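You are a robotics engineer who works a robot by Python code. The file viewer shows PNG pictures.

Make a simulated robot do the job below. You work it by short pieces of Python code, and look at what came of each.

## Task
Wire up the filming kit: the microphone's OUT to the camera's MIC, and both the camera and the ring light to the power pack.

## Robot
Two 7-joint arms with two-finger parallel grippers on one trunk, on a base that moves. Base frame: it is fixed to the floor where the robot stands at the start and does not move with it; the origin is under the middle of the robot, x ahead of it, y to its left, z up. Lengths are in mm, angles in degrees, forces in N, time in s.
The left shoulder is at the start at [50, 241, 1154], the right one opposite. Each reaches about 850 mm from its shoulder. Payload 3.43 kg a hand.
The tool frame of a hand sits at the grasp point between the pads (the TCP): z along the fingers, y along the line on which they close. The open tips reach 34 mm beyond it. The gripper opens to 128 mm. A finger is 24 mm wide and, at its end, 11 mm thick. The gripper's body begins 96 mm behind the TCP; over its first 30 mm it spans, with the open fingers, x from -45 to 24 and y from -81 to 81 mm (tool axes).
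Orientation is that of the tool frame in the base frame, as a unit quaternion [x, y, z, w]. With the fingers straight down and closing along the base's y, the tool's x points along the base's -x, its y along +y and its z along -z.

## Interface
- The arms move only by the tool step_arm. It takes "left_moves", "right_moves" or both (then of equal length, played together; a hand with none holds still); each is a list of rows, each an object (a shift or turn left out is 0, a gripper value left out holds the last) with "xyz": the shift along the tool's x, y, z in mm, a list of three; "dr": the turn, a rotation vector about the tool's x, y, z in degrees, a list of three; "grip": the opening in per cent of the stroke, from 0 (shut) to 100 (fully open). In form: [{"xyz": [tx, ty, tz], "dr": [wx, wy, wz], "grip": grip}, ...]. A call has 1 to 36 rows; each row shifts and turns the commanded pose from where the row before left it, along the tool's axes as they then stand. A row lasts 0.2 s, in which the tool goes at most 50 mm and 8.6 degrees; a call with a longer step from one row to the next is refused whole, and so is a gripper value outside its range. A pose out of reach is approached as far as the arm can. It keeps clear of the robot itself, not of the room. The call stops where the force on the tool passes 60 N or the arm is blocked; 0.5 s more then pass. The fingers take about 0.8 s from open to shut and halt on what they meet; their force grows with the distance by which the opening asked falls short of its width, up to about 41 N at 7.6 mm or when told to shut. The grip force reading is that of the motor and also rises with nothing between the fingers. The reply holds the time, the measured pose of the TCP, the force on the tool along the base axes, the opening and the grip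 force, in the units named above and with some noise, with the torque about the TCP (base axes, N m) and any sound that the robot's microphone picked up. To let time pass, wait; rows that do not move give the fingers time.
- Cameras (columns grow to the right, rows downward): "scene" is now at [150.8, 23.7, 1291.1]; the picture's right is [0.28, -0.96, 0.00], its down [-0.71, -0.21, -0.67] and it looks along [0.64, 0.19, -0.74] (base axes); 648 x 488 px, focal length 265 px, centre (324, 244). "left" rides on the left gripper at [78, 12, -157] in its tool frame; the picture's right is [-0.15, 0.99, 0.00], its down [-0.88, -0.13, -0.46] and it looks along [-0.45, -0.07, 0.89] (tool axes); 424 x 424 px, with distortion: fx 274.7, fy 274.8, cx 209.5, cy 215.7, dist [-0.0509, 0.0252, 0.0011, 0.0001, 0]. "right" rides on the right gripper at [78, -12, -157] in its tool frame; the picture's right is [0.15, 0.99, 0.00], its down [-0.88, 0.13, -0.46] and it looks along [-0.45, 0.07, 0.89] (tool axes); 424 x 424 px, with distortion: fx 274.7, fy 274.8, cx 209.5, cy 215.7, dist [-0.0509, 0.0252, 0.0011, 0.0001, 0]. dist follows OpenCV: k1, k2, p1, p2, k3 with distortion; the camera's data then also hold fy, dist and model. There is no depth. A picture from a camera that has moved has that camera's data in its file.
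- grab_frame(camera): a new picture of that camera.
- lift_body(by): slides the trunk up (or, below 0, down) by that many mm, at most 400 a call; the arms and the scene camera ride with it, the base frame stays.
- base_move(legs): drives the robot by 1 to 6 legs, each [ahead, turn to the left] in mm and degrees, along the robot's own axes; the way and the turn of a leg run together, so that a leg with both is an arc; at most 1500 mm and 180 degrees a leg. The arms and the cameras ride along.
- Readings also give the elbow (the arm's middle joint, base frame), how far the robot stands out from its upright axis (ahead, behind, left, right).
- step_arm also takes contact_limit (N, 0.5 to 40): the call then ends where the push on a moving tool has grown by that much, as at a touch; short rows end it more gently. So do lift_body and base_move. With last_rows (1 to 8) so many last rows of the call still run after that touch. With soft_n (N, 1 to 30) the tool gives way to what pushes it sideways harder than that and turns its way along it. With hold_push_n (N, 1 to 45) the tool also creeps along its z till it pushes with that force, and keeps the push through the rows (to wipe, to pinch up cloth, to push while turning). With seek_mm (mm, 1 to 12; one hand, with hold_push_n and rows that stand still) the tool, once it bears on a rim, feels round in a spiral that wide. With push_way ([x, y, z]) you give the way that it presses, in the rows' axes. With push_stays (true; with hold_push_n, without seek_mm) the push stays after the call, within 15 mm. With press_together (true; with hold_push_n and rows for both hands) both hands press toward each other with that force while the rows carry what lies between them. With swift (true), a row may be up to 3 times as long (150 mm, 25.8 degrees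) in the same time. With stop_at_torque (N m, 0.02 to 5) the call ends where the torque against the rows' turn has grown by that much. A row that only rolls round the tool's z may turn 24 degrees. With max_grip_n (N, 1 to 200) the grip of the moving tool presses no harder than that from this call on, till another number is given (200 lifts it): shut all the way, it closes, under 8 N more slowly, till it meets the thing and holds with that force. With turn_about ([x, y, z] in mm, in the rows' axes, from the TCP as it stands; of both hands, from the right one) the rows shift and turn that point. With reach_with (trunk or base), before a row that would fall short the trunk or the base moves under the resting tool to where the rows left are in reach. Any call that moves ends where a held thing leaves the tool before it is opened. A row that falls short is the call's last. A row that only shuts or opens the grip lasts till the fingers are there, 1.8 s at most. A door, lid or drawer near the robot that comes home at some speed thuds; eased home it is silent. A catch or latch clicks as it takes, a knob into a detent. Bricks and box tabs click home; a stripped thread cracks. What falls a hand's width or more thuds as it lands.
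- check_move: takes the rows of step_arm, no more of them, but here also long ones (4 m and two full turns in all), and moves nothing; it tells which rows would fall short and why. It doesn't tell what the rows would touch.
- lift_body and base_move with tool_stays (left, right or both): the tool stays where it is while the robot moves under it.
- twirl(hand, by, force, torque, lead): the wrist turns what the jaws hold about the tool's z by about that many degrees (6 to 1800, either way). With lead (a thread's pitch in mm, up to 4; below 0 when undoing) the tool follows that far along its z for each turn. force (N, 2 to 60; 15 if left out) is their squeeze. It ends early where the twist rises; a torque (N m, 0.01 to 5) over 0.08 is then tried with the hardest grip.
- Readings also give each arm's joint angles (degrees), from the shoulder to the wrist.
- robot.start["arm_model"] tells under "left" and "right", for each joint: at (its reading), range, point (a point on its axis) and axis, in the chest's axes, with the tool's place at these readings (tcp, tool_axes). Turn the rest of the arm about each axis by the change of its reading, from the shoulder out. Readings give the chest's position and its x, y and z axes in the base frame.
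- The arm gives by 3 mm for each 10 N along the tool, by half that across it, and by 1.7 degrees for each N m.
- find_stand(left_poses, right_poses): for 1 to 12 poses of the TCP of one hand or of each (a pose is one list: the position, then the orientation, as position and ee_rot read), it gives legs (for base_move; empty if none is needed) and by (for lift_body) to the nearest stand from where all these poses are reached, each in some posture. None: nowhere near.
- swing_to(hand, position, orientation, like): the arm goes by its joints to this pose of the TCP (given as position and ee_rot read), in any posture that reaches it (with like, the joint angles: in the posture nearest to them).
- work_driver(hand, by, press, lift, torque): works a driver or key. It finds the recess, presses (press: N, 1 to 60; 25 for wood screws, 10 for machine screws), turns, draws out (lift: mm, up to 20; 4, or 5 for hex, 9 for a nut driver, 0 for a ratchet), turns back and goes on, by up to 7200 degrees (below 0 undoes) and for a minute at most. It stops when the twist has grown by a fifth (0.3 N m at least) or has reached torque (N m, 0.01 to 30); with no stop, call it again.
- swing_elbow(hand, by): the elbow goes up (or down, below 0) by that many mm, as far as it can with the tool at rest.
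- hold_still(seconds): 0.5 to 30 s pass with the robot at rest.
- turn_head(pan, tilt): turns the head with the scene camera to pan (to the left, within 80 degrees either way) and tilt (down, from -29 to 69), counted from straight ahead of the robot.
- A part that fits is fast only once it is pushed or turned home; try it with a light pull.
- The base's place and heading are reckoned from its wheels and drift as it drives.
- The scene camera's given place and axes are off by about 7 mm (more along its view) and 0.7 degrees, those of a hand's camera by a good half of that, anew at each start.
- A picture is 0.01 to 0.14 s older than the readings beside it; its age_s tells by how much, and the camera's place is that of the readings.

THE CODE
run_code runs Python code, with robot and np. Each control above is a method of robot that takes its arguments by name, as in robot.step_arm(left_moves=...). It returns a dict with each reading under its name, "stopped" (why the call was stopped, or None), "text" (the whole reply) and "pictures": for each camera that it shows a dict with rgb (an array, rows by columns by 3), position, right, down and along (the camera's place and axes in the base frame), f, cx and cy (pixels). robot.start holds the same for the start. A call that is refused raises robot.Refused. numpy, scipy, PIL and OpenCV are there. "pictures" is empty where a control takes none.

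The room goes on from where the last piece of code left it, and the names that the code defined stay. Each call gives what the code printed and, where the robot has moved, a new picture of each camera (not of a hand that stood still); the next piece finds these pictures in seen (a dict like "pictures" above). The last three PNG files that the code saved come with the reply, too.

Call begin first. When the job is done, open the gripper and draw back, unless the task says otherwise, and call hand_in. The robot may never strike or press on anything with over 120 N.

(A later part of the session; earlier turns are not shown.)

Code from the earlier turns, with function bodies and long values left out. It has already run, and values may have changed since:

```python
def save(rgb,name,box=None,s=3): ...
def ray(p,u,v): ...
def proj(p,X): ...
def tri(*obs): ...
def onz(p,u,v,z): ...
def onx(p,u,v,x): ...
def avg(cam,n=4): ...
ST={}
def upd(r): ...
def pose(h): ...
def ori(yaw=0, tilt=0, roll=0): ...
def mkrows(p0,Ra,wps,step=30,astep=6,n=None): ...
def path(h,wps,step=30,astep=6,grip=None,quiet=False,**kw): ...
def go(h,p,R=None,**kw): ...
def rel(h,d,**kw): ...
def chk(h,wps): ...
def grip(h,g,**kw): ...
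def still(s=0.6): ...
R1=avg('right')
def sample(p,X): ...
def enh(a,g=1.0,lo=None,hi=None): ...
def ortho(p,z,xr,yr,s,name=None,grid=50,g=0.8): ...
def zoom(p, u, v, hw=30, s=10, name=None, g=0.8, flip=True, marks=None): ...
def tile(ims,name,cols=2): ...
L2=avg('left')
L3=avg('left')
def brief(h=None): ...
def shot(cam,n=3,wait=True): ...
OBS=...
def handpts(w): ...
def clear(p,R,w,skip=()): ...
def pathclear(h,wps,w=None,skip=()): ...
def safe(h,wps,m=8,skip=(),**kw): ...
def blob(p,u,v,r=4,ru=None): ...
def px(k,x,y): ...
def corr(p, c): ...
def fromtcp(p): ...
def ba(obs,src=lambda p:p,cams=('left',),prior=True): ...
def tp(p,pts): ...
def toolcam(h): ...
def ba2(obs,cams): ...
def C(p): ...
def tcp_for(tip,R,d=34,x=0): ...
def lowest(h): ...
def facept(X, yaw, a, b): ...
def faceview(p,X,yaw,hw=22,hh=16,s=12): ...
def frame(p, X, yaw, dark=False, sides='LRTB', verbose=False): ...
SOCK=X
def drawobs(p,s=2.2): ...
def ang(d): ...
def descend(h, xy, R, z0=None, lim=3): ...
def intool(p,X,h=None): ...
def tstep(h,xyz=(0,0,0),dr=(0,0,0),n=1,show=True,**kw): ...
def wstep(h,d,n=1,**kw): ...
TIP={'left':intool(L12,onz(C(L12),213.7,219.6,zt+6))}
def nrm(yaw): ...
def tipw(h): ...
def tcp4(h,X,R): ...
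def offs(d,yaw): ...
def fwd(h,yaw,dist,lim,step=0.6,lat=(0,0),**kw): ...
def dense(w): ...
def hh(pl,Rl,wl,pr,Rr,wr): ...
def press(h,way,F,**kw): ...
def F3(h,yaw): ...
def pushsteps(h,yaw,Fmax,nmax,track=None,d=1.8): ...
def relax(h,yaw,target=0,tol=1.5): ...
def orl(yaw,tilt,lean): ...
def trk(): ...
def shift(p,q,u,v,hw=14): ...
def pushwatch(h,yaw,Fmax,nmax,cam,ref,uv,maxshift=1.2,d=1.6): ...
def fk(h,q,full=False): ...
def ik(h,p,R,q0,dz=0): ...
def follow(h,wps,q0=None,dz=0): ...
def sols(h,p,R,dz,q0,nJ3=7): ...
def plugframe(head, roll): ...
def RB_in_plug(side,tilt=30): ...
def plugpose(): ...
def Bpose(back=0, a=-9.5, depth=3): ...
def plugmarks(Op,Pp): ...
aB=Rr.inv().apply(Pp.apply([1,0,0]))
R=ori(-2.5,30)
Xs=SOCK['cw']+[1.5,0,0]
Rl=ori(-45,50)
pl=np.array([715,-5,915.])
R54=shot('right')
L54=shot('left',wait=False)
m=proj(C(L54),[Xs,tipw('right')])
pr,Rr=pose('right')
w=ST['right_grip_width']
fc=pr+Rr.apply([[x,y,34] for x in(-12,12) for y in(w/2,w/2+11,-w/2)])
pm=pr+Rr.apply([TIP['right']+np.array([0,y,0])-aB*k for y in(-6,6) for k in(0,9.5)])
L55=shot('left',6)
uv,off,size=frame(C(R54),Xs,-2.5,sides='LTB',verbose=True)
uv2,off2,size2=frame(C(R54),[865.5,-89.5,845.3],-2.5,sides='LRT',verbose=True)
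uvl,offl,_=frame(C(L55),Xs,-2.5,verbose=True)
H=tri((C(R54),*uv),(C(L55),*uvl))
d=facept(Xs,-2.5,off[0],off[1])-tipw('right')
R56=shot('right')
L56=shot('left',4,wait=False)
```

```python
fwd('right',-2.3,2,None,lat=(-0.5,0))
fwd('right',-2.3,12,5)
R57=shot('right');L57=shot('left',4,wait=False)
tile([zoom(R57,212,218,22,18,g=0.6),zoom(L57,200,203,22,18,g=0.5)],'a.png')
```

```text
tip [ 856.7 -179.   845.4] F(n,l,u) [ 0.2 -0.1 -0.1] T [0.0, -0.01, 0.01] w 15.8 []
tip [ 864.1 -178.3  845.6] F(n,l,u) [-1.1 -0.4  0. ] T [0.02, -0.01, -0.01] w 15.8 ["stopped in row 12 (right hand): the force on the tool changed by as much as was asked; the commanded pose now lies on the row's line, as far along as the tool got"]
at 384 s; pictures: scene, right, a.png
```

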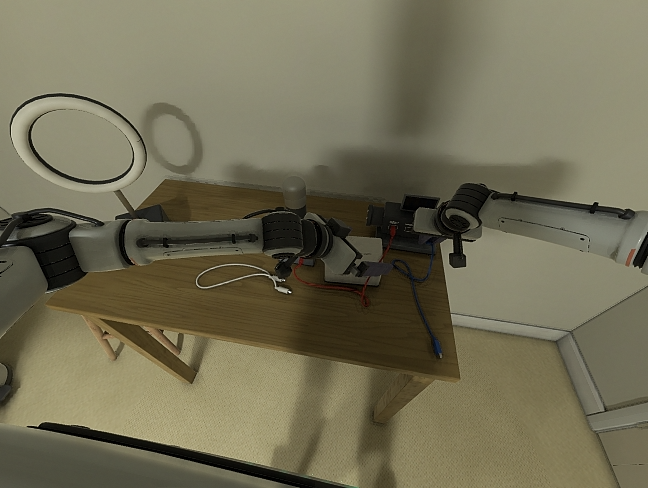

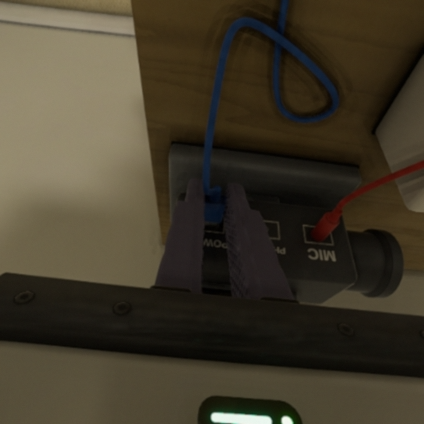

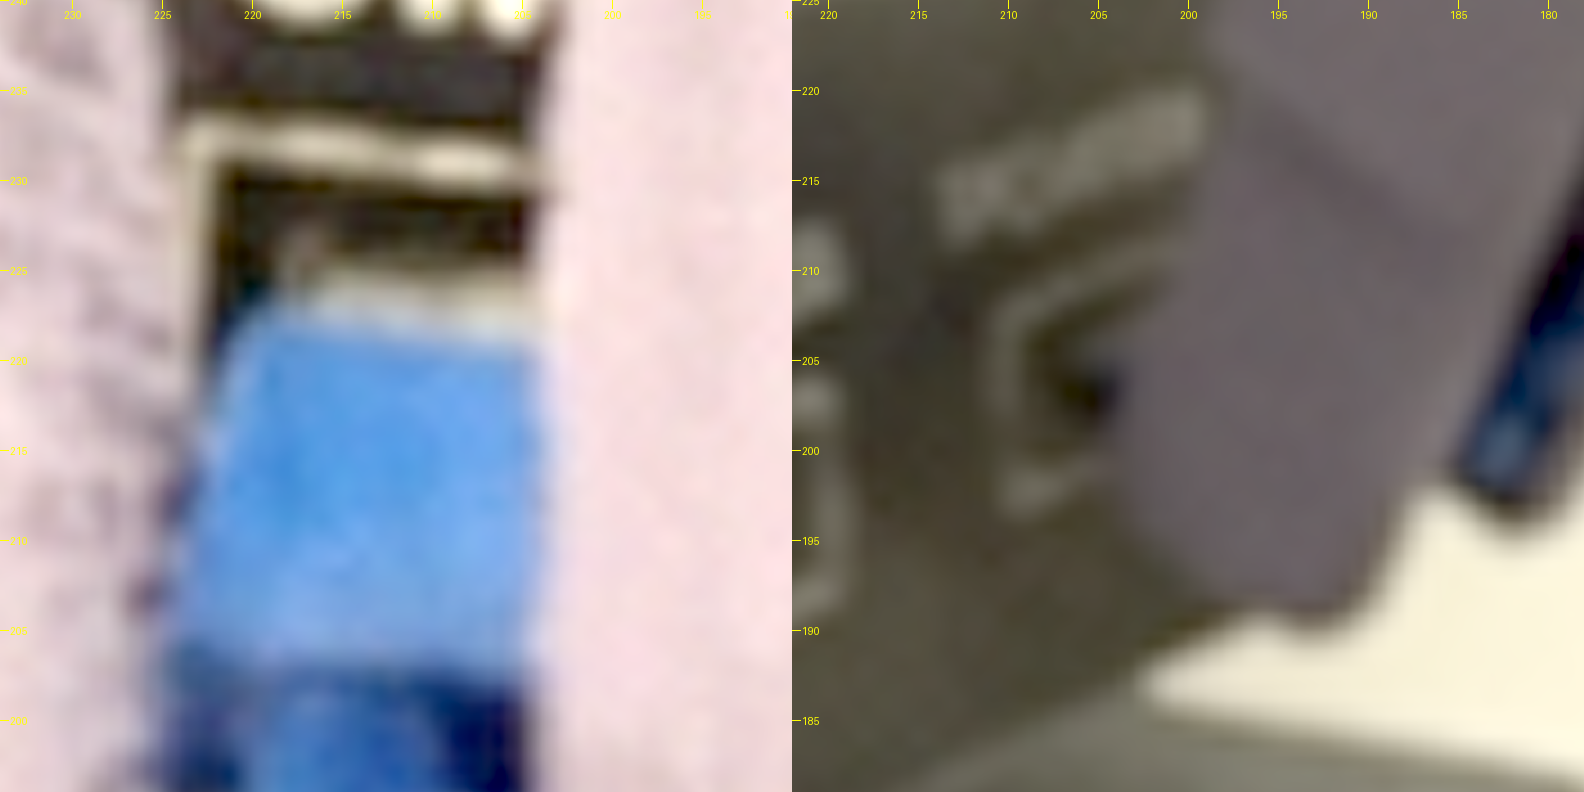

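```python
def pushwatch(h,yaw,Fmax,nmax,cam,ref,uv,maxshift=1.0,d=1.6,hw=10):
    snapped=0
    for i in range(nmax):
        F=F3(h,yaw);lat=np.clip(F[1:]*0.12,-0.6,0.6)*(np.abs(F[1:])>1.2)
        r=fwd(h,yaw,d,None,step=0.6,lat=lat)
        if snapped or 'heard' in r['text'] or 'heard' in ST['text']: snapped+=1
        s=shift(ref,shot(cam,2,wait=False),*uv,hw=hw) if cam else np.zeros(2);print('   shift',s)
        if -F3(h,yaw)[0]>Fmax or r['stopped'] or np.linalg.norm(s)>maxshift or snapped>=2: break
    return snapped
print(pushwatch('right',-2.3,14,10,'left',L57,(222,208)))
R58=shot('right');L58=shot('left',4,wait=False)
tile([zoom(R58,212,218,22,18,g=0.6),zoom(L58,200,203,22,18,g=0.5)],'a.png')
```

```text
tip [ 864.3 -178.3  845.6] F(n,l,u) [-5.3 -0.6  2.1] T [0.0, 0.0, -0.02] w 15.8 []
   shift [ 0.2 -0.2]
tip [ 864.3 -178.9  845.7] F(n,l,u) [-5.8 -0.5  2.4] T [-0.05, -0.01, -0.05] w 15.8 []
   shift [ 0.2 -0.4]
tip [ 864.6 -179.1  845.7] F(n,l,u) [-6.8 -1.   0.9] T [-0.04, 0.07, 0.0] w 15.8 []
   shift [ 0.2 -0.4]
tip [ 865.  -178.6  845.8] F(n,l,u) [-8.  -1.5  3.1] T [-0.01, 0.04, -0.04] w 15.8 []
   shift [ 0.4 -0.6]
tip [ 866.5 -178.6  845.7] F(n,l,u) [-11.   -0.1   1.6] T [0.01, 0.13, -0.06] w 15.8 []
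   shift [ 0.4 -0.6]
tip [ 870.5 -178.9  844. ] F(n,l,u) [-9.2 -0.9  3.1] T [-0.03, 0.05, -0.04] w 15.8 ['heard: snap']
   shift [ 0.2 -0.4]
tip [ 870.5 -178.8  844.1] F(n,l,u) [-10.1  -0.3   2.9] T [0.0, 0.12, 0.06] w 15.8 []
   shift [ 0.4 -0.6]
2
at 393 s; pictures: scene, right, a.png
```

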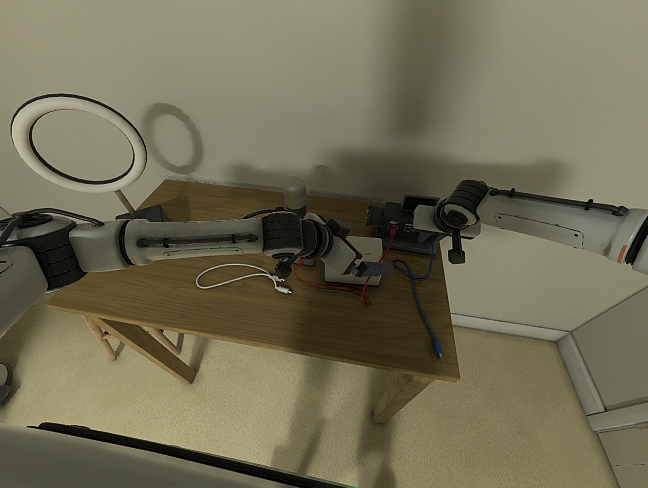

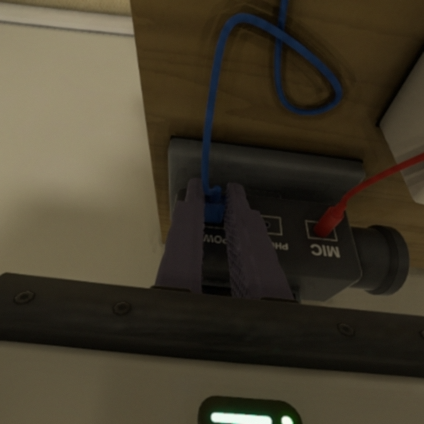

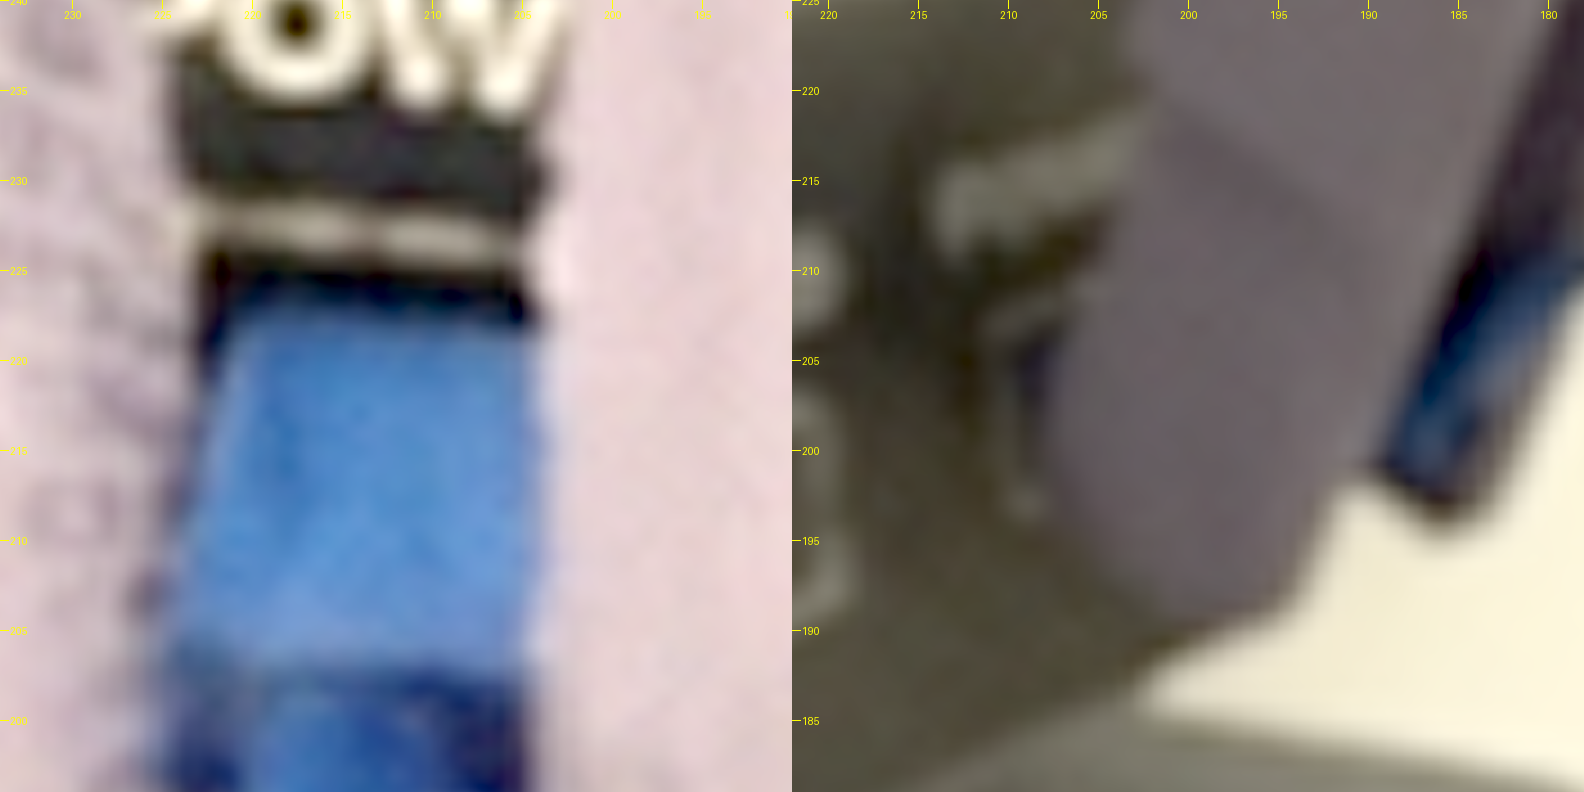

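```python
relax('right',-2.3,0)
grip('right',28)
wstep('right',[-15,0,45],n=6)
R59=shot('right')
safe('left',[([620,100,990],ori(-20,30))])
safe('right',[([740,-190,960],ori(0,25)),([610,-190,900],ori(10,12))],grip=85)
R60=shot('right')
zoom(R59,212,180,50,8,'a.png',g=0.6)
ortho(C(R60),796,(520,640),(-250,-110),6,'b.png',grid=10)
```

```text
tip [ 870.5 -178.8  844. ] F(n,l,u) [-3.2  0.7  0.2] T [0.03, 0.1, 0.07] w 15.8 []
tip [ 870.4 -178.9  844.1] F(n,l,u) [-3.1  1.   1.6] T [0.04, 0.1, 0.13] w 15.8 []
tip [ 870.5 -178.8  844.1] F(n,l,u) [ 0.1  2.  -0.4] T [0.06, 0.04, 0.18] w 15.8 []
tip [ 870.5 -178.9  844.1] F(n,l,u) [-0.5  2.9 -0.3] T [0.05, 0.02, 0.15] w 15.8 []
tip [ 870.5 -178.8  844.1] F(n,l,u) [-0.2  1.   0.1] T [0.05, 0.07, 0.14] w 15.8 []
right p [ 827.4 -177.5  864.8] z [0.5, -0.019, -0.866] y [0.045, 0.999, 0.004] F [0.4, 0.4, 0.2] T [-0.03, -0.01, 0.0] w 35.8 0.0 J [82.3, 26.1, -107.1, 72.0, 60.6, -51.4, 64.3] el [504.1, -363.9, 1182.5]
right p [ 811.3 -177.9  913. ] z [0.5, -0.022, -0.866] y [0.047, 0.999, 0.002] F [0.2, 0.0, 0.1] T [0.01, 0.04, 0.02] w 35.8 0.1 J [86.7, 30.2, -105.2, 80.8, 61.4, -57.2, 65.7] el [493.8, -382.5, 1204.0]
left p [619.4  99.6 991.2] z [0.473, -0.176, -0.863] y [0.339, 0.941, -0.006] F [0.1, -0.2, -0.5] T [-0.01, -0.02, 0.01] w 127.6 0.2 J [72.7, 42.6, -78.2, 127.9, 52.9, -83.6, 63.4] el [455.9, 435.9, 1157.2]
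right p [ 609.8 -190.2  899.5] z [0.205, 0.032, -0.978] y [-0.174, 0.985, -0.004] F [0.4, 0.6, 0.7] T [-0.02, -0.01, 0.0] w 109.3 0.1 J [89.2, 48.1, -107.1, 116.5, 70.1, -68.9, 63.0] el [442.6, -459.4, 1211.1]
at 406 s; pictures: scene, right, left, a.png, b.png
```

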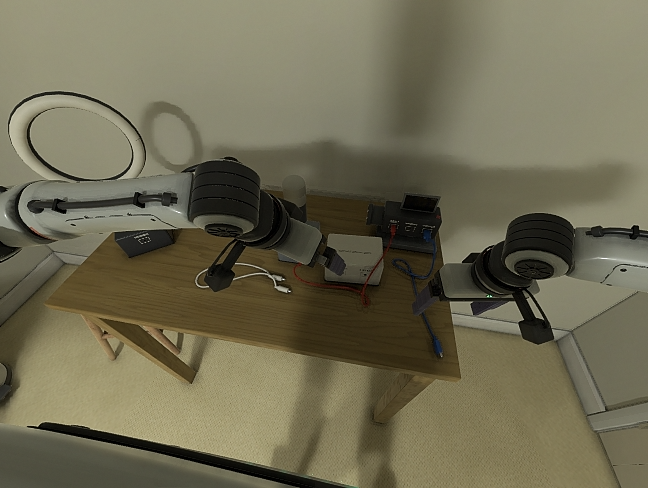

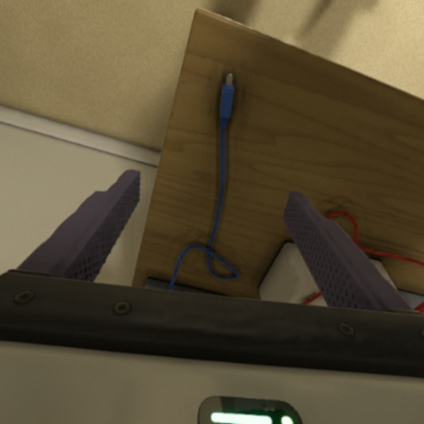

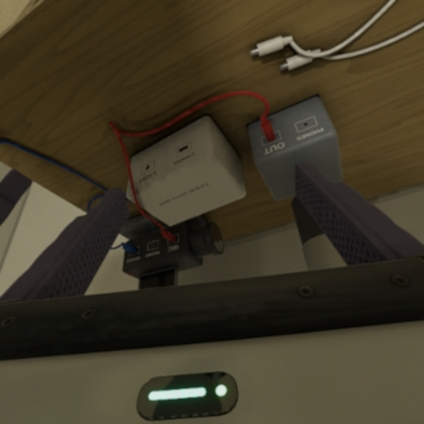

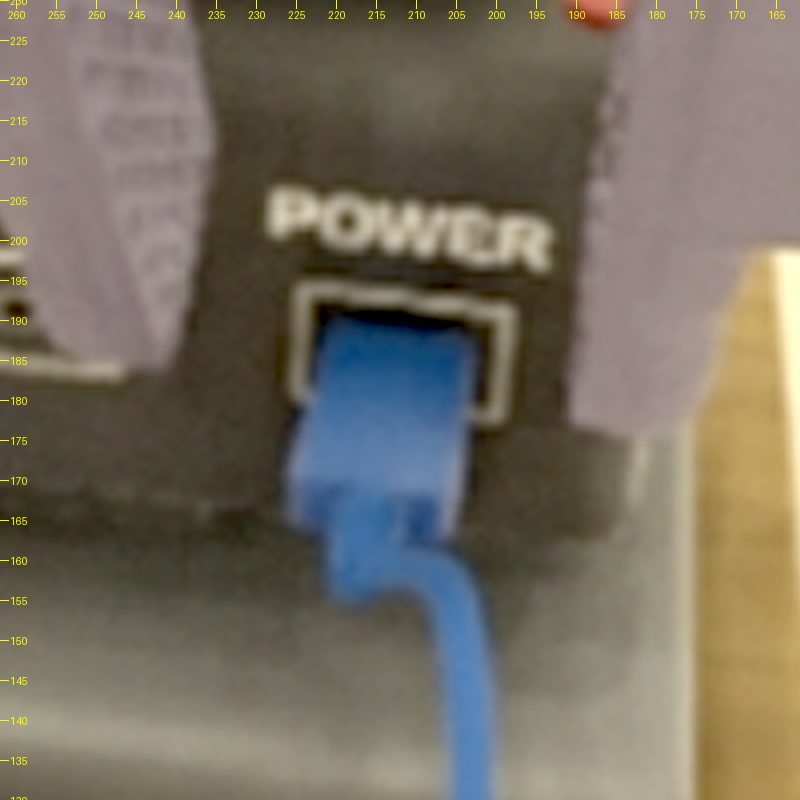

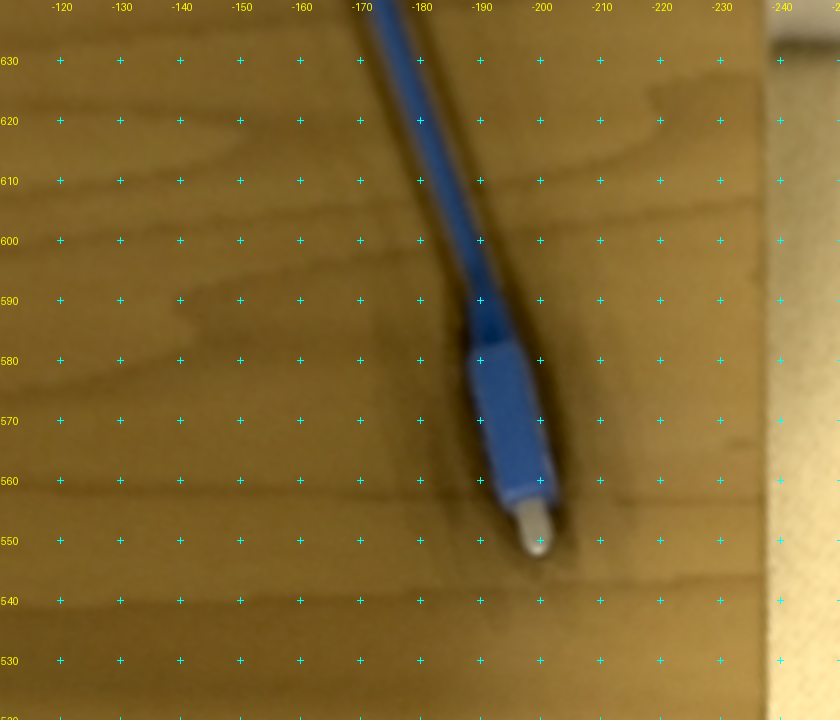

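```python
OBS['blueplug1']=((825,-190,838),(862,-170,854))
L61=shot('left')
safe('right',[([620,-150,900],ori(45,45))])
R61=shot('right')
print('orig pack corner',onz(L2,265,87.5,780),onz(L3,290.5,56,780),'R1',onz(R1,291.5,238,780))
tile([zoom(L61,190,150,110,4),zoom(R61,240,170,110,4)],'a.png')
```

```text
right p [ 620.8 -150.4  900.5] z [0.501, 0.502, -0.705] y [-0.708, 0.706, -0.001] F [0.0, 0.0, -0.6] T [0.0, 0.0, 0.0] w 109.3 0.1 J [77.7, 63.5, -109.2, 123.7, 37.0, -28.7, 41.8] el [369.1, -511.4, 1183.1]
orig pack corner [703.3  85.4 780. ] [703.3  84.4 780. ] R1 [712.4 -39.7 780. ]
at 409 s; pictures: scene, right, a.png
```

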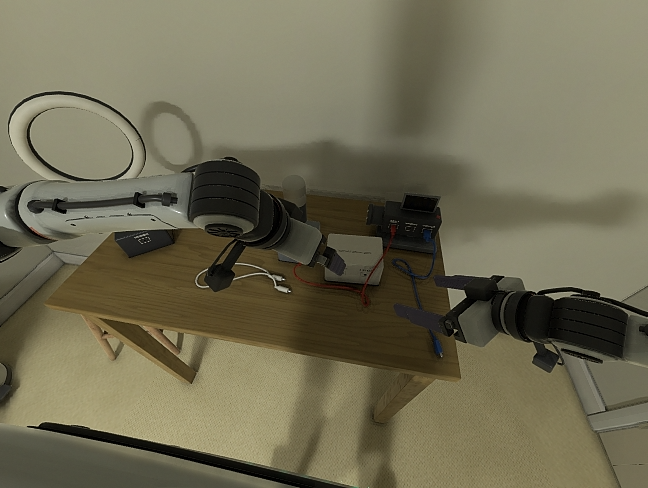

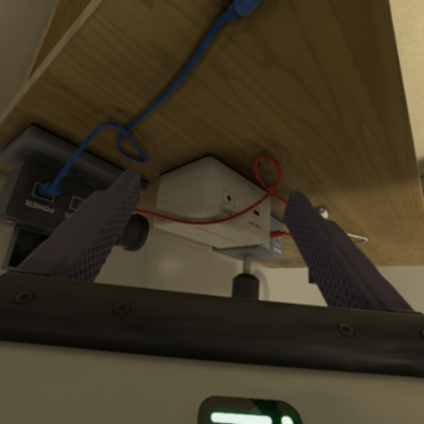

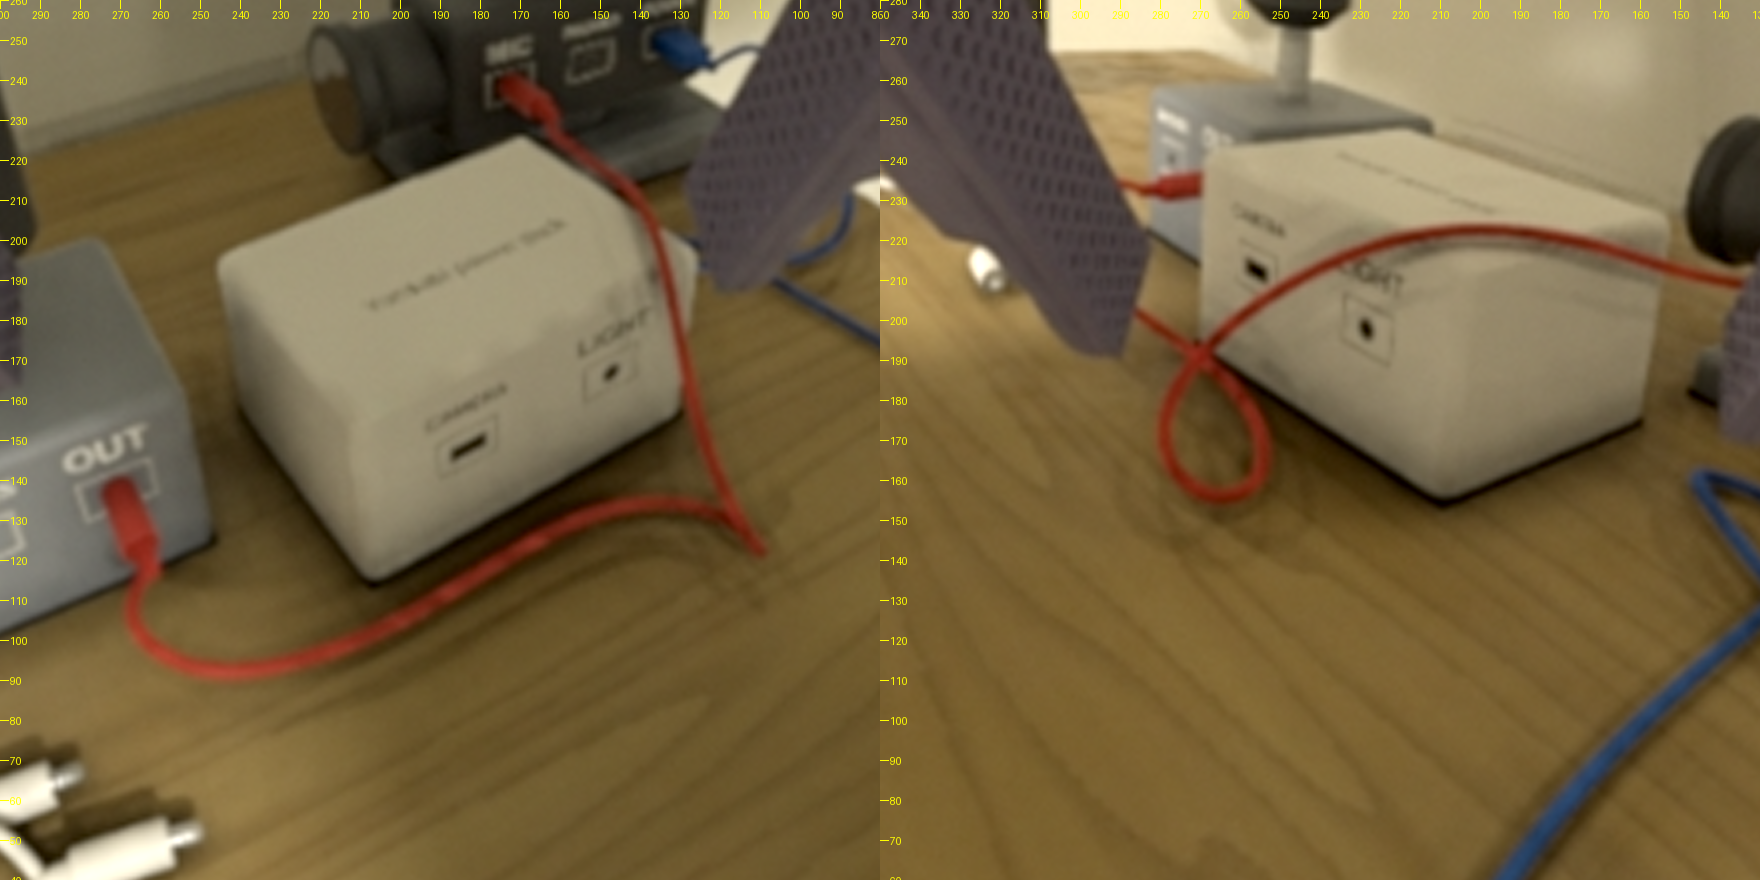

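```python
print(tri((C(L61),118,131),(C(R61),269.5,191.5)),tri((C(L61),110,123),(C(R61),277,166)),tri((C(L61),110,123),(C(R61),267,156)))
o1,d1=ray(C(L61),119,133);o2,d2=ray(C(L61),110,123);nl=np.cross(d1,d2);nl/=np.linalg.norm(nl);print(np.round(nl,2).tolist())
for uv in[(269.5,191.5),(277,180),(279,170),(274,159),(264,156),(255,162),(254,173),(261,186)]:
    o,d=ray(C(R61),*uv);print(o+d*((o1-o)@nl)/(d@nl))
ortho(C(R60),800,(580,760),(-120,120),4,'a.png',grid=20)
```

```text
(array([645.7, -22.3, 822.8]), array([6., 6.])) (array([636.7, -33. , 802.2]), array([0.5, 0.5])) (array([643.8, -41.1, 791.1]), array([1.7, 1.7]))
[0.06, 0.84, -0.53]
[652.4 -19.8 824.5]
[640.8 -25.  815. ]
[636.1 -30.2 806.3]
[638.8 -37.3 795.5]
[649.2 -41.1 790.7]
[661.2 -39.7 794.2]
[665.6 -33.6 804.3]
[660.9 -24.6 817.9]
at 409 s; pictures: a.png
```

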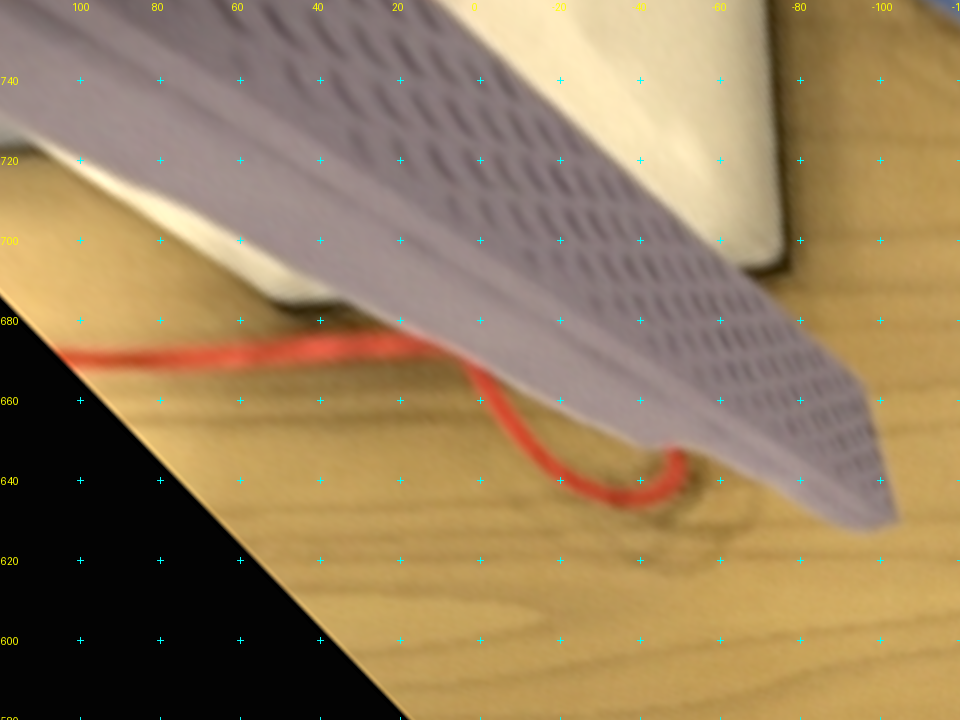

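```python
safe('right',[([640,-230,920],ori(45,42))])
R=ori(0,40)
safe('left',[([600,20,930],ori(-8,38)),(tcp_for([615,-31,832],R),R)],grip=34)
L62=shot('left')
go('left',tcp_for([643,-31,800],R),R,step=4,contact_limit=3)
L63=shot('left');R63=shot('right',wait=False)
m=proj(C(R63),[[645,-31,805]])[0]
tile([zoom(L62,208,185,50,6),zoom(L63,208,195,50,6),zoom(R63,*m,50,6)],'a.png',3)
```

```text
right p [ 639.5 -227.4  918.7] z [0.475, 0.475, -0.74] y [-0.707, 0.707, 0.0] F [0.0, -0.3, -0.6] T [0.0, -0.01, -0.02] w 109.3 0.0 J [93.2, 71.9, -119.6, 118.4, 71.7, -24.3, 8.1] el [334.1, -531.1, 1219.2]
left p [594.1 -29.4 857.9] z [0.643, 0.006, -0.766] y [-0.002, 1.0, 0.006] F [-0.4, -0.6, -0.4] T [0.01, 0.04, 0.0] w 43.0 0.0 J [56.9, 9.0, -95.4, 107.7, 16.1, -97.2, 97.5] el [481.7, 266.5, 1046.5]
left p [619.5 -31.8 823.1] z [0.643, 0.007, -0.766] y [-0.006, 1.0, 0.004] F [-1.3, 0.0, -0.1] T [0.0, 0.01, 0.02] w 43.0 0.0 J [55.6, 8.3, -96.9, 99.0, 14.7, -89.4, 96.9] el [475.3, 263.7, 1041.1]
at 415 s; pictures: scene, right, left, a.png
```

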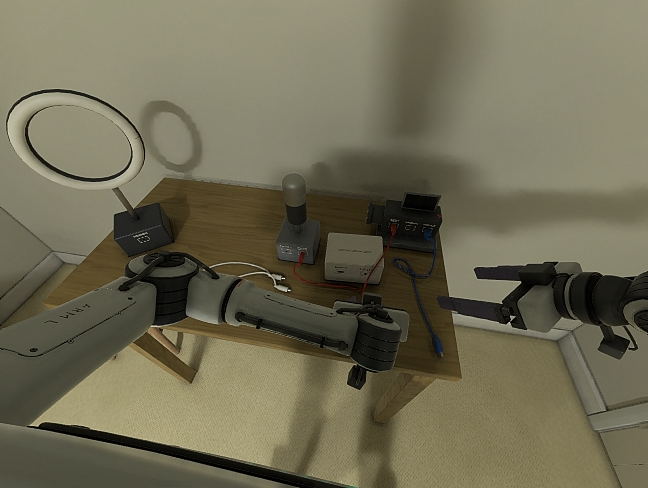

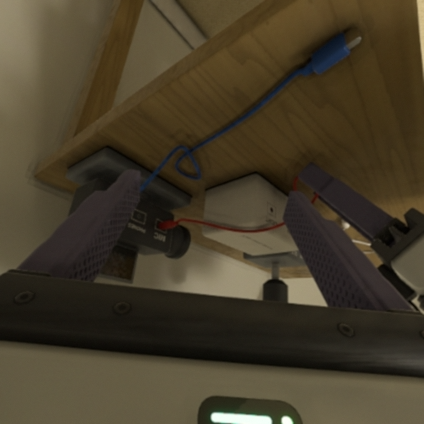

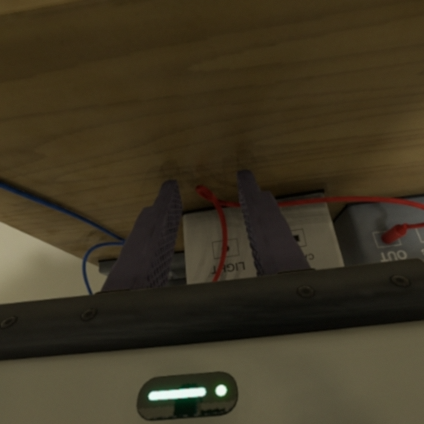

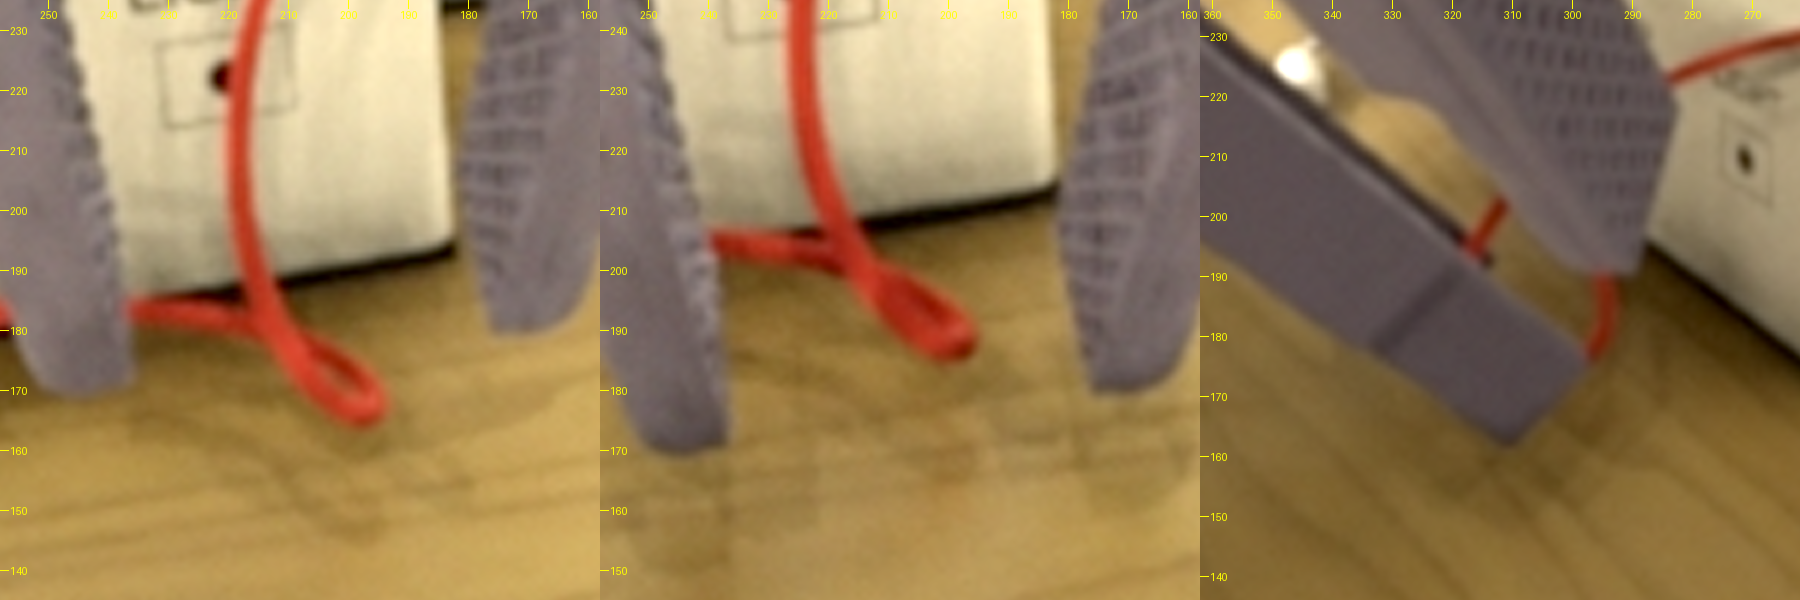

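```python
grip('left',0,max_grip_n=12)
go('left',[625,-20,920],ori(0,35),step=5,contact_limit=3)
go('left',[700,5,930],ori(0,25),step=5,contact_limit=3)
R64=shot('right');zoom(R64,250,220,100,5,'a.png')
```

```text
left p [619.3 -31.8 823.3] z [0.643, 0.007, -0.766] y [-0.006, 1.0, 0.004] F [0.3, 0.4, 0.6] T [0.03, -0.02, 0.01] w 3.5 15.0 J [55.6, 8.3, -96.9, 99.1, 14.7, -89.4, 97.0] el [475.3, 263.7, 1041.1]
left p [626.8 -20.1 920.1] z [0.574, 0.004, -0.819] y [-0.003, 1.0, 0.003] F [-0.6, -0.3, 0.5] T [-0.02, 0.02, -0.04] w 3.5 14.7 J [63.6, 10.9, -85.3, 108.4, 29.8, -99.1, 89.9] el [498.9, 278.2, 1084.8]
left p [697.6   6.  929.4] z [0.424, -0.008, -0.906] y [0.004, 1.0, -0.007] F [-0.4, 0.1, -0.3] T [0.02, -0.01, 0.01] w 3.5 14.8 J [67.8, 13.3, -76.9, 93.1, 44.4, -91.2, 73.8] el [508.2, 293.5, 1105.4]
at 428 s; pictures: scene, left, a.png
```

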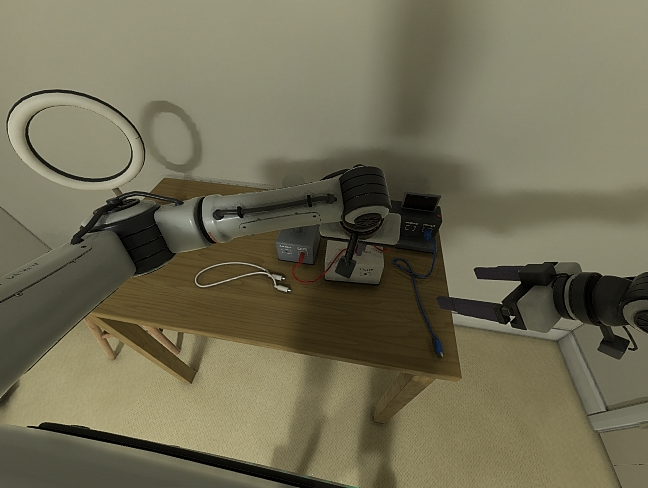

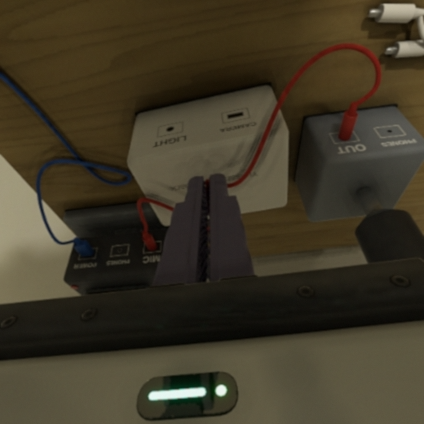

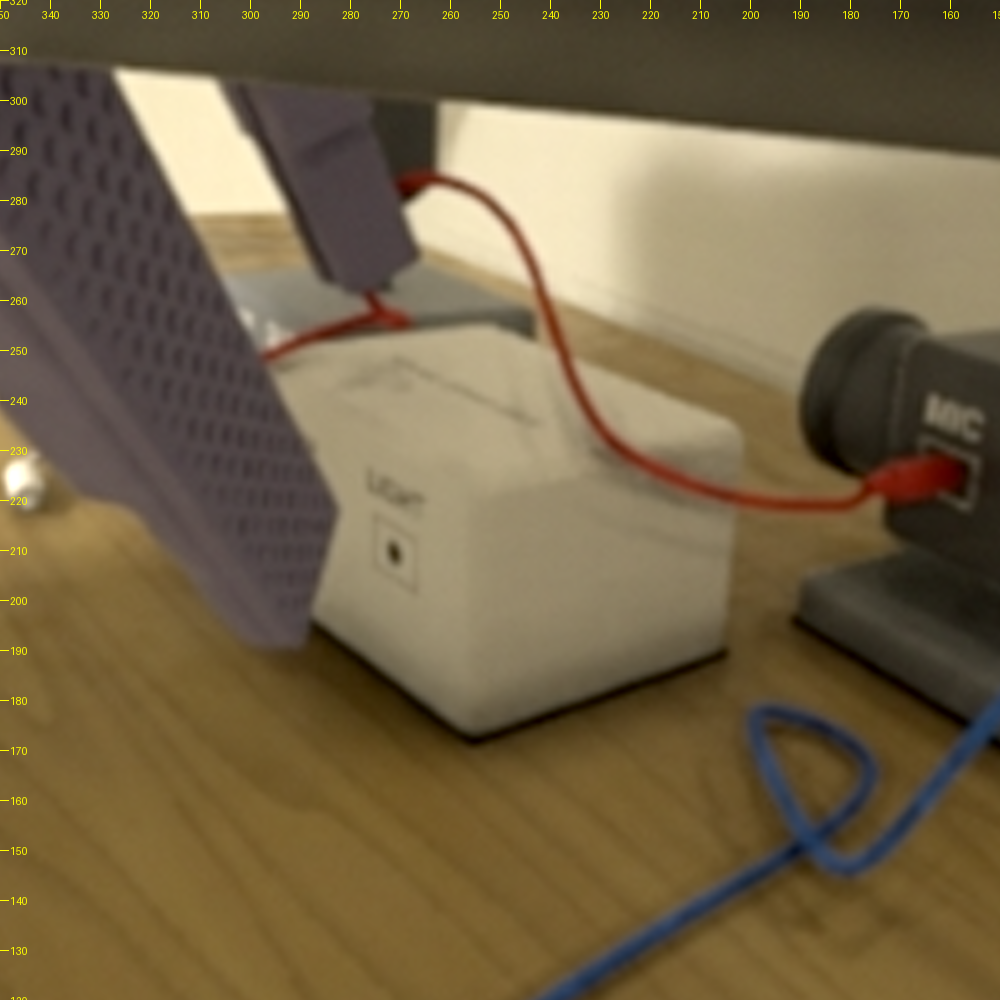

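```python
R=ori(-10,35)
safe('left',[([780,20,925],R),(tcp_for([865,30,872],R),R)],step=5,contact_limit=3)
grip('left',22)
go('left',pose('left')[0]+[-15,0,55],step=8,contact_limit=3)
safe('left',[([720,60,990],ori(-10,25))],grip=90)
S7=shot('scene');zoom(S7,360,260,90,6,'a.png',flip=False)
```

```text
Traceback (most recent call last):
  File "code101", line 3, in <module>
    safe('left',[([780,20,925],R),(tcp_for([865,30,872],R),R)],step=5,contact_limit=3)
    ~~~~^^^^^^^^^^^^^^^^^^^^^^^^^^^^^^^^^^^^^^^^^^^^^^^^^^^^^^^^^^^^^^^^^^^^^^^^^^^^^^
  File "code19", line 41, in safe
    if min(c.values())<m: raise Exception(f'too near {c}')
                          ^^^^^^^^^^^^^^^^^^^^^^^^^^^^^^^^
Exception: too near {'michead': -0.5, 'cambody': 22.6, 'pack': 25.8}
at 428 s; pictures: none, as the robot has not moved
```

```python
R=orl(5,33,8)
safe('left',[([780,5,925],R),(tcp_for([858,20,880],R),R)],step=5,contact_limit=3)
grip('left',18)
go('left',pose('left')[0]+[-15,0,55],step=8,contact_limit=3)
safe('left',[([720,10,990],ori(0,25)),([660,100,990],ori(-10,25))])
S7=shot('scene');zoom(S7,360,260,90,6,'a.png',flip=False)
```

```text
left p [841.3  14.  909.3] z [0.53, 0.162, -0.832] y [-0.086, 0.987, 0.137] F [-0.3, -0.1, 0.4] T [0.0, 0.0, 0.01] w 3.5 15.2 J [72.7, -3.7, -80.3, 48.9, 37.7, -75.4, 59.7] el [514.0, 197.7, 1127.9]
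left p [842.2  12.4 909.4] z [0.53, 0.163, -0.832] y [-0.084, 0.987, 0.139] F [-0.1, -0.1, -0.9] T [-0.01, -0.05, 0.03] w 23.7 0.0 J [72.8, -4.1, -80.3, 48.3, 37.7, -75.5, 59.4] el [517.7, 201.5, 1127.3]
left p [826.2  11.7 963.9] z [0.531, 0.16, -0.832] y [-0.082, 0.987, 0.138] F [0.2, -0.9, 0.0] T [0.02, 0.01, -0.01] w 23.7 0.0 J [77.0, -0.4, -79.0, 58.8, 40.5, -83.8, 61.4] el [525.7, 217.5, 1152.9]
left p [660.4 100.6 989.8] z [0.415, -0.073, -0.907] y [0.172, 0.985, -0.001] F [0.2, 0.6, 0.2] T [-0.01, 0.0, 0.0] w 23.7 0.1 J [70.0, 34.2, -69.8, 115.1, 55.4, -93.8, 63.2] el [475.4, 398.2, 1134.4]
at 441 s; pictures: scene, left, a.png
```

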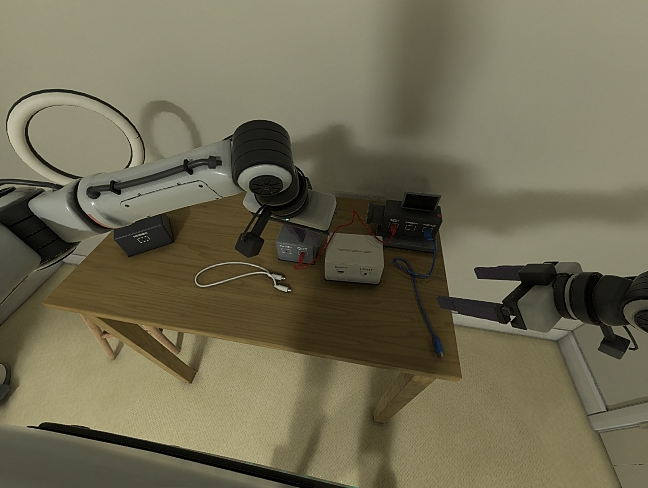

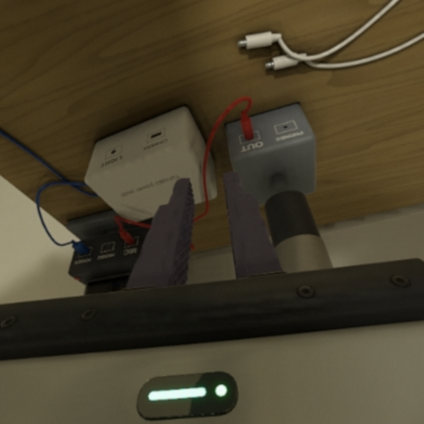

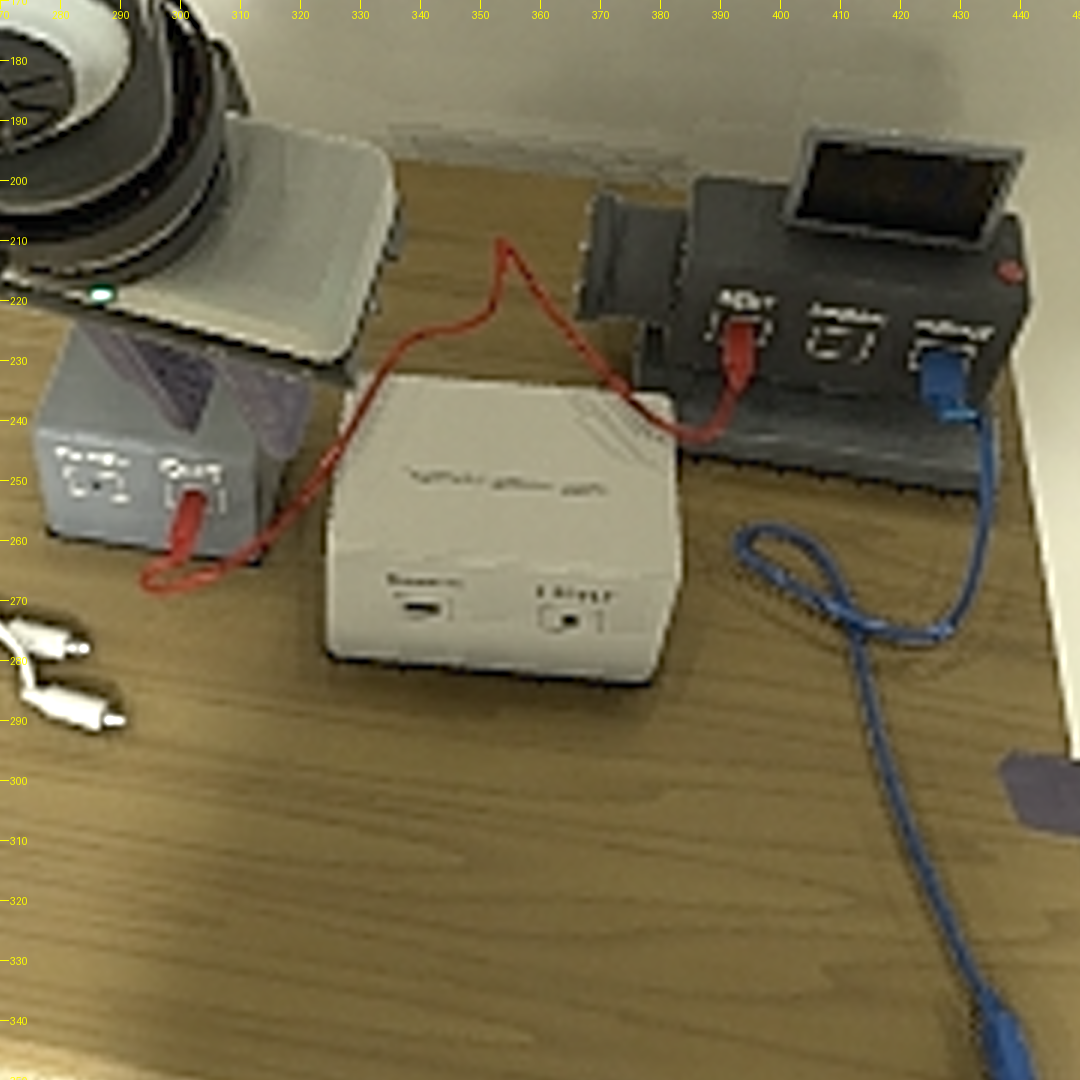

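```python
R=ori(0,55)
safe('left',[([620,40,900],ori(0,45)),(tcp_for([678,5,806],R),R)],grip=70)
L65=shot('left')
for n in('pc','pl'):
    m=proj(C(L65),[SOCK[n]])[0];uv=blob(L65,*m,6,10 if n=='pc' else 6);print(n,m,uv,onz(C(L65),*uv,824.5))
go('left',tcp_for([696,5,806],R),R,step=2,contact_limit=4)
```

```text
left p [650.6   5.  826.6] z [0.82, 0.002, -0.572] y [0.002, 1.0, 0.005] F [0.5, 1.0, -0.2] T [0.02, 0.01, -0.03] w 90.0 0.1 J [50.3, 14.9, -98.6, 100.9, -7.0, -87.0, 98.5] el [454.5, 298.8, 1022.7]
pc [246.8 210.6] [247.  211.2] [702.5  34.2 824.5]
pl [176.2 221.2] [176.4 221.2] [706.8 -26.  824.5]
left p [664.2   4.3 823.2] z [0.819, 0.008, -0.573] y [-0.005, 1.0, 0.006] F [-0.8, -0.3, 0.5] T [-0.02, -0.02, 0.03] w 90.0 0.1 J [51.1, 14.1, -98.2, 97.7, -5.8, -84.8, 98.6] el [457.4, 295.8, 1026.7]
  >> ["stopped in row 10 (left hand): the force on the tool changed by as much as was asked; the commanded pose now lies on the row's line, as far along as the tool got"]
at 446 s; pictures: scene, left
```

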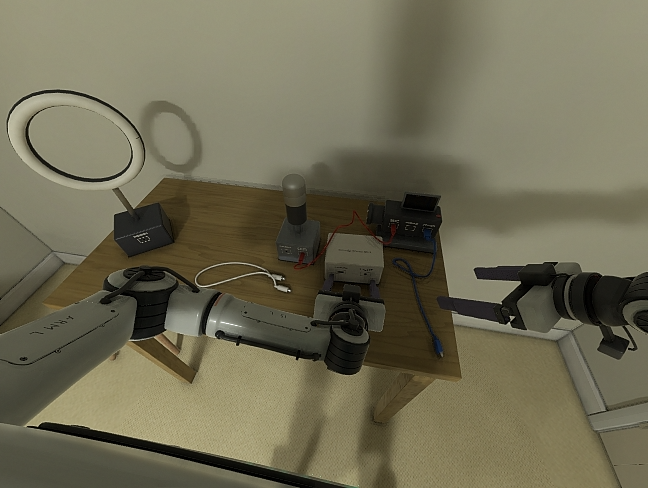

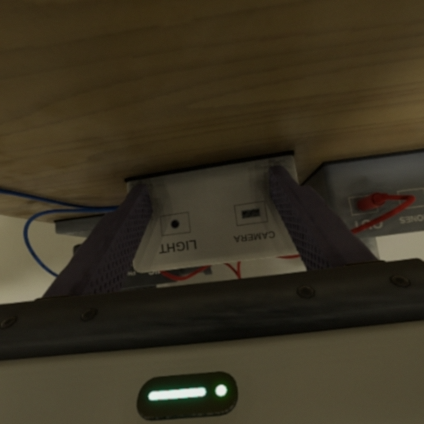

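```python
go('left',tcp_for([729,13,806],R),R,step=1.5,contact_limit=25)
still();brief('left')
wstep('left',[-35,0,5],n=6)
L66=shot('left')
zoom(L66,212,190,110,4.5,'a.png')
```

```text
left p [696.    9.3 827.6] z [0.817, -0.009, -0.577] y [0.007, 1.0, -0.005] F [-11.1, -0.9, 2.0] T [-0.04, 0.07, 0.0] w 90.0 0.0 J [52.6, 15.2, -95.8, 94.4, -3.6, -79.1, 96.4] el [462.6, 303.0, 1031.9]
left p [696.    9.2 827.6] z [0.817, -0.009, -0.577] y [0.007, 1.0, -0.005] F [-11.0, 0.0, 2.6] T [0.01, 0.07, -0.06] w 90.0 0.0 J [52.6, 15.2, -95.7, 94.4, -3.6, -79.1, 96.4] el [462.6, 303.0, 1031.9]
left p [667.   12.4 831.8] z [0.819, -0.004, -0.573] y [0.002, 1.0, -0.004] F [-0.2, 0.4, -0.6] T [-0.02, 0.0, 0.03] w 90.0 0.0 J [51.4, 16.2, -97.3, 100.0, -5.7, -84.3, 97.8] el [456.1, 306.7, 1025.3]
at 454 s; pictures: scene, left, a.png
```

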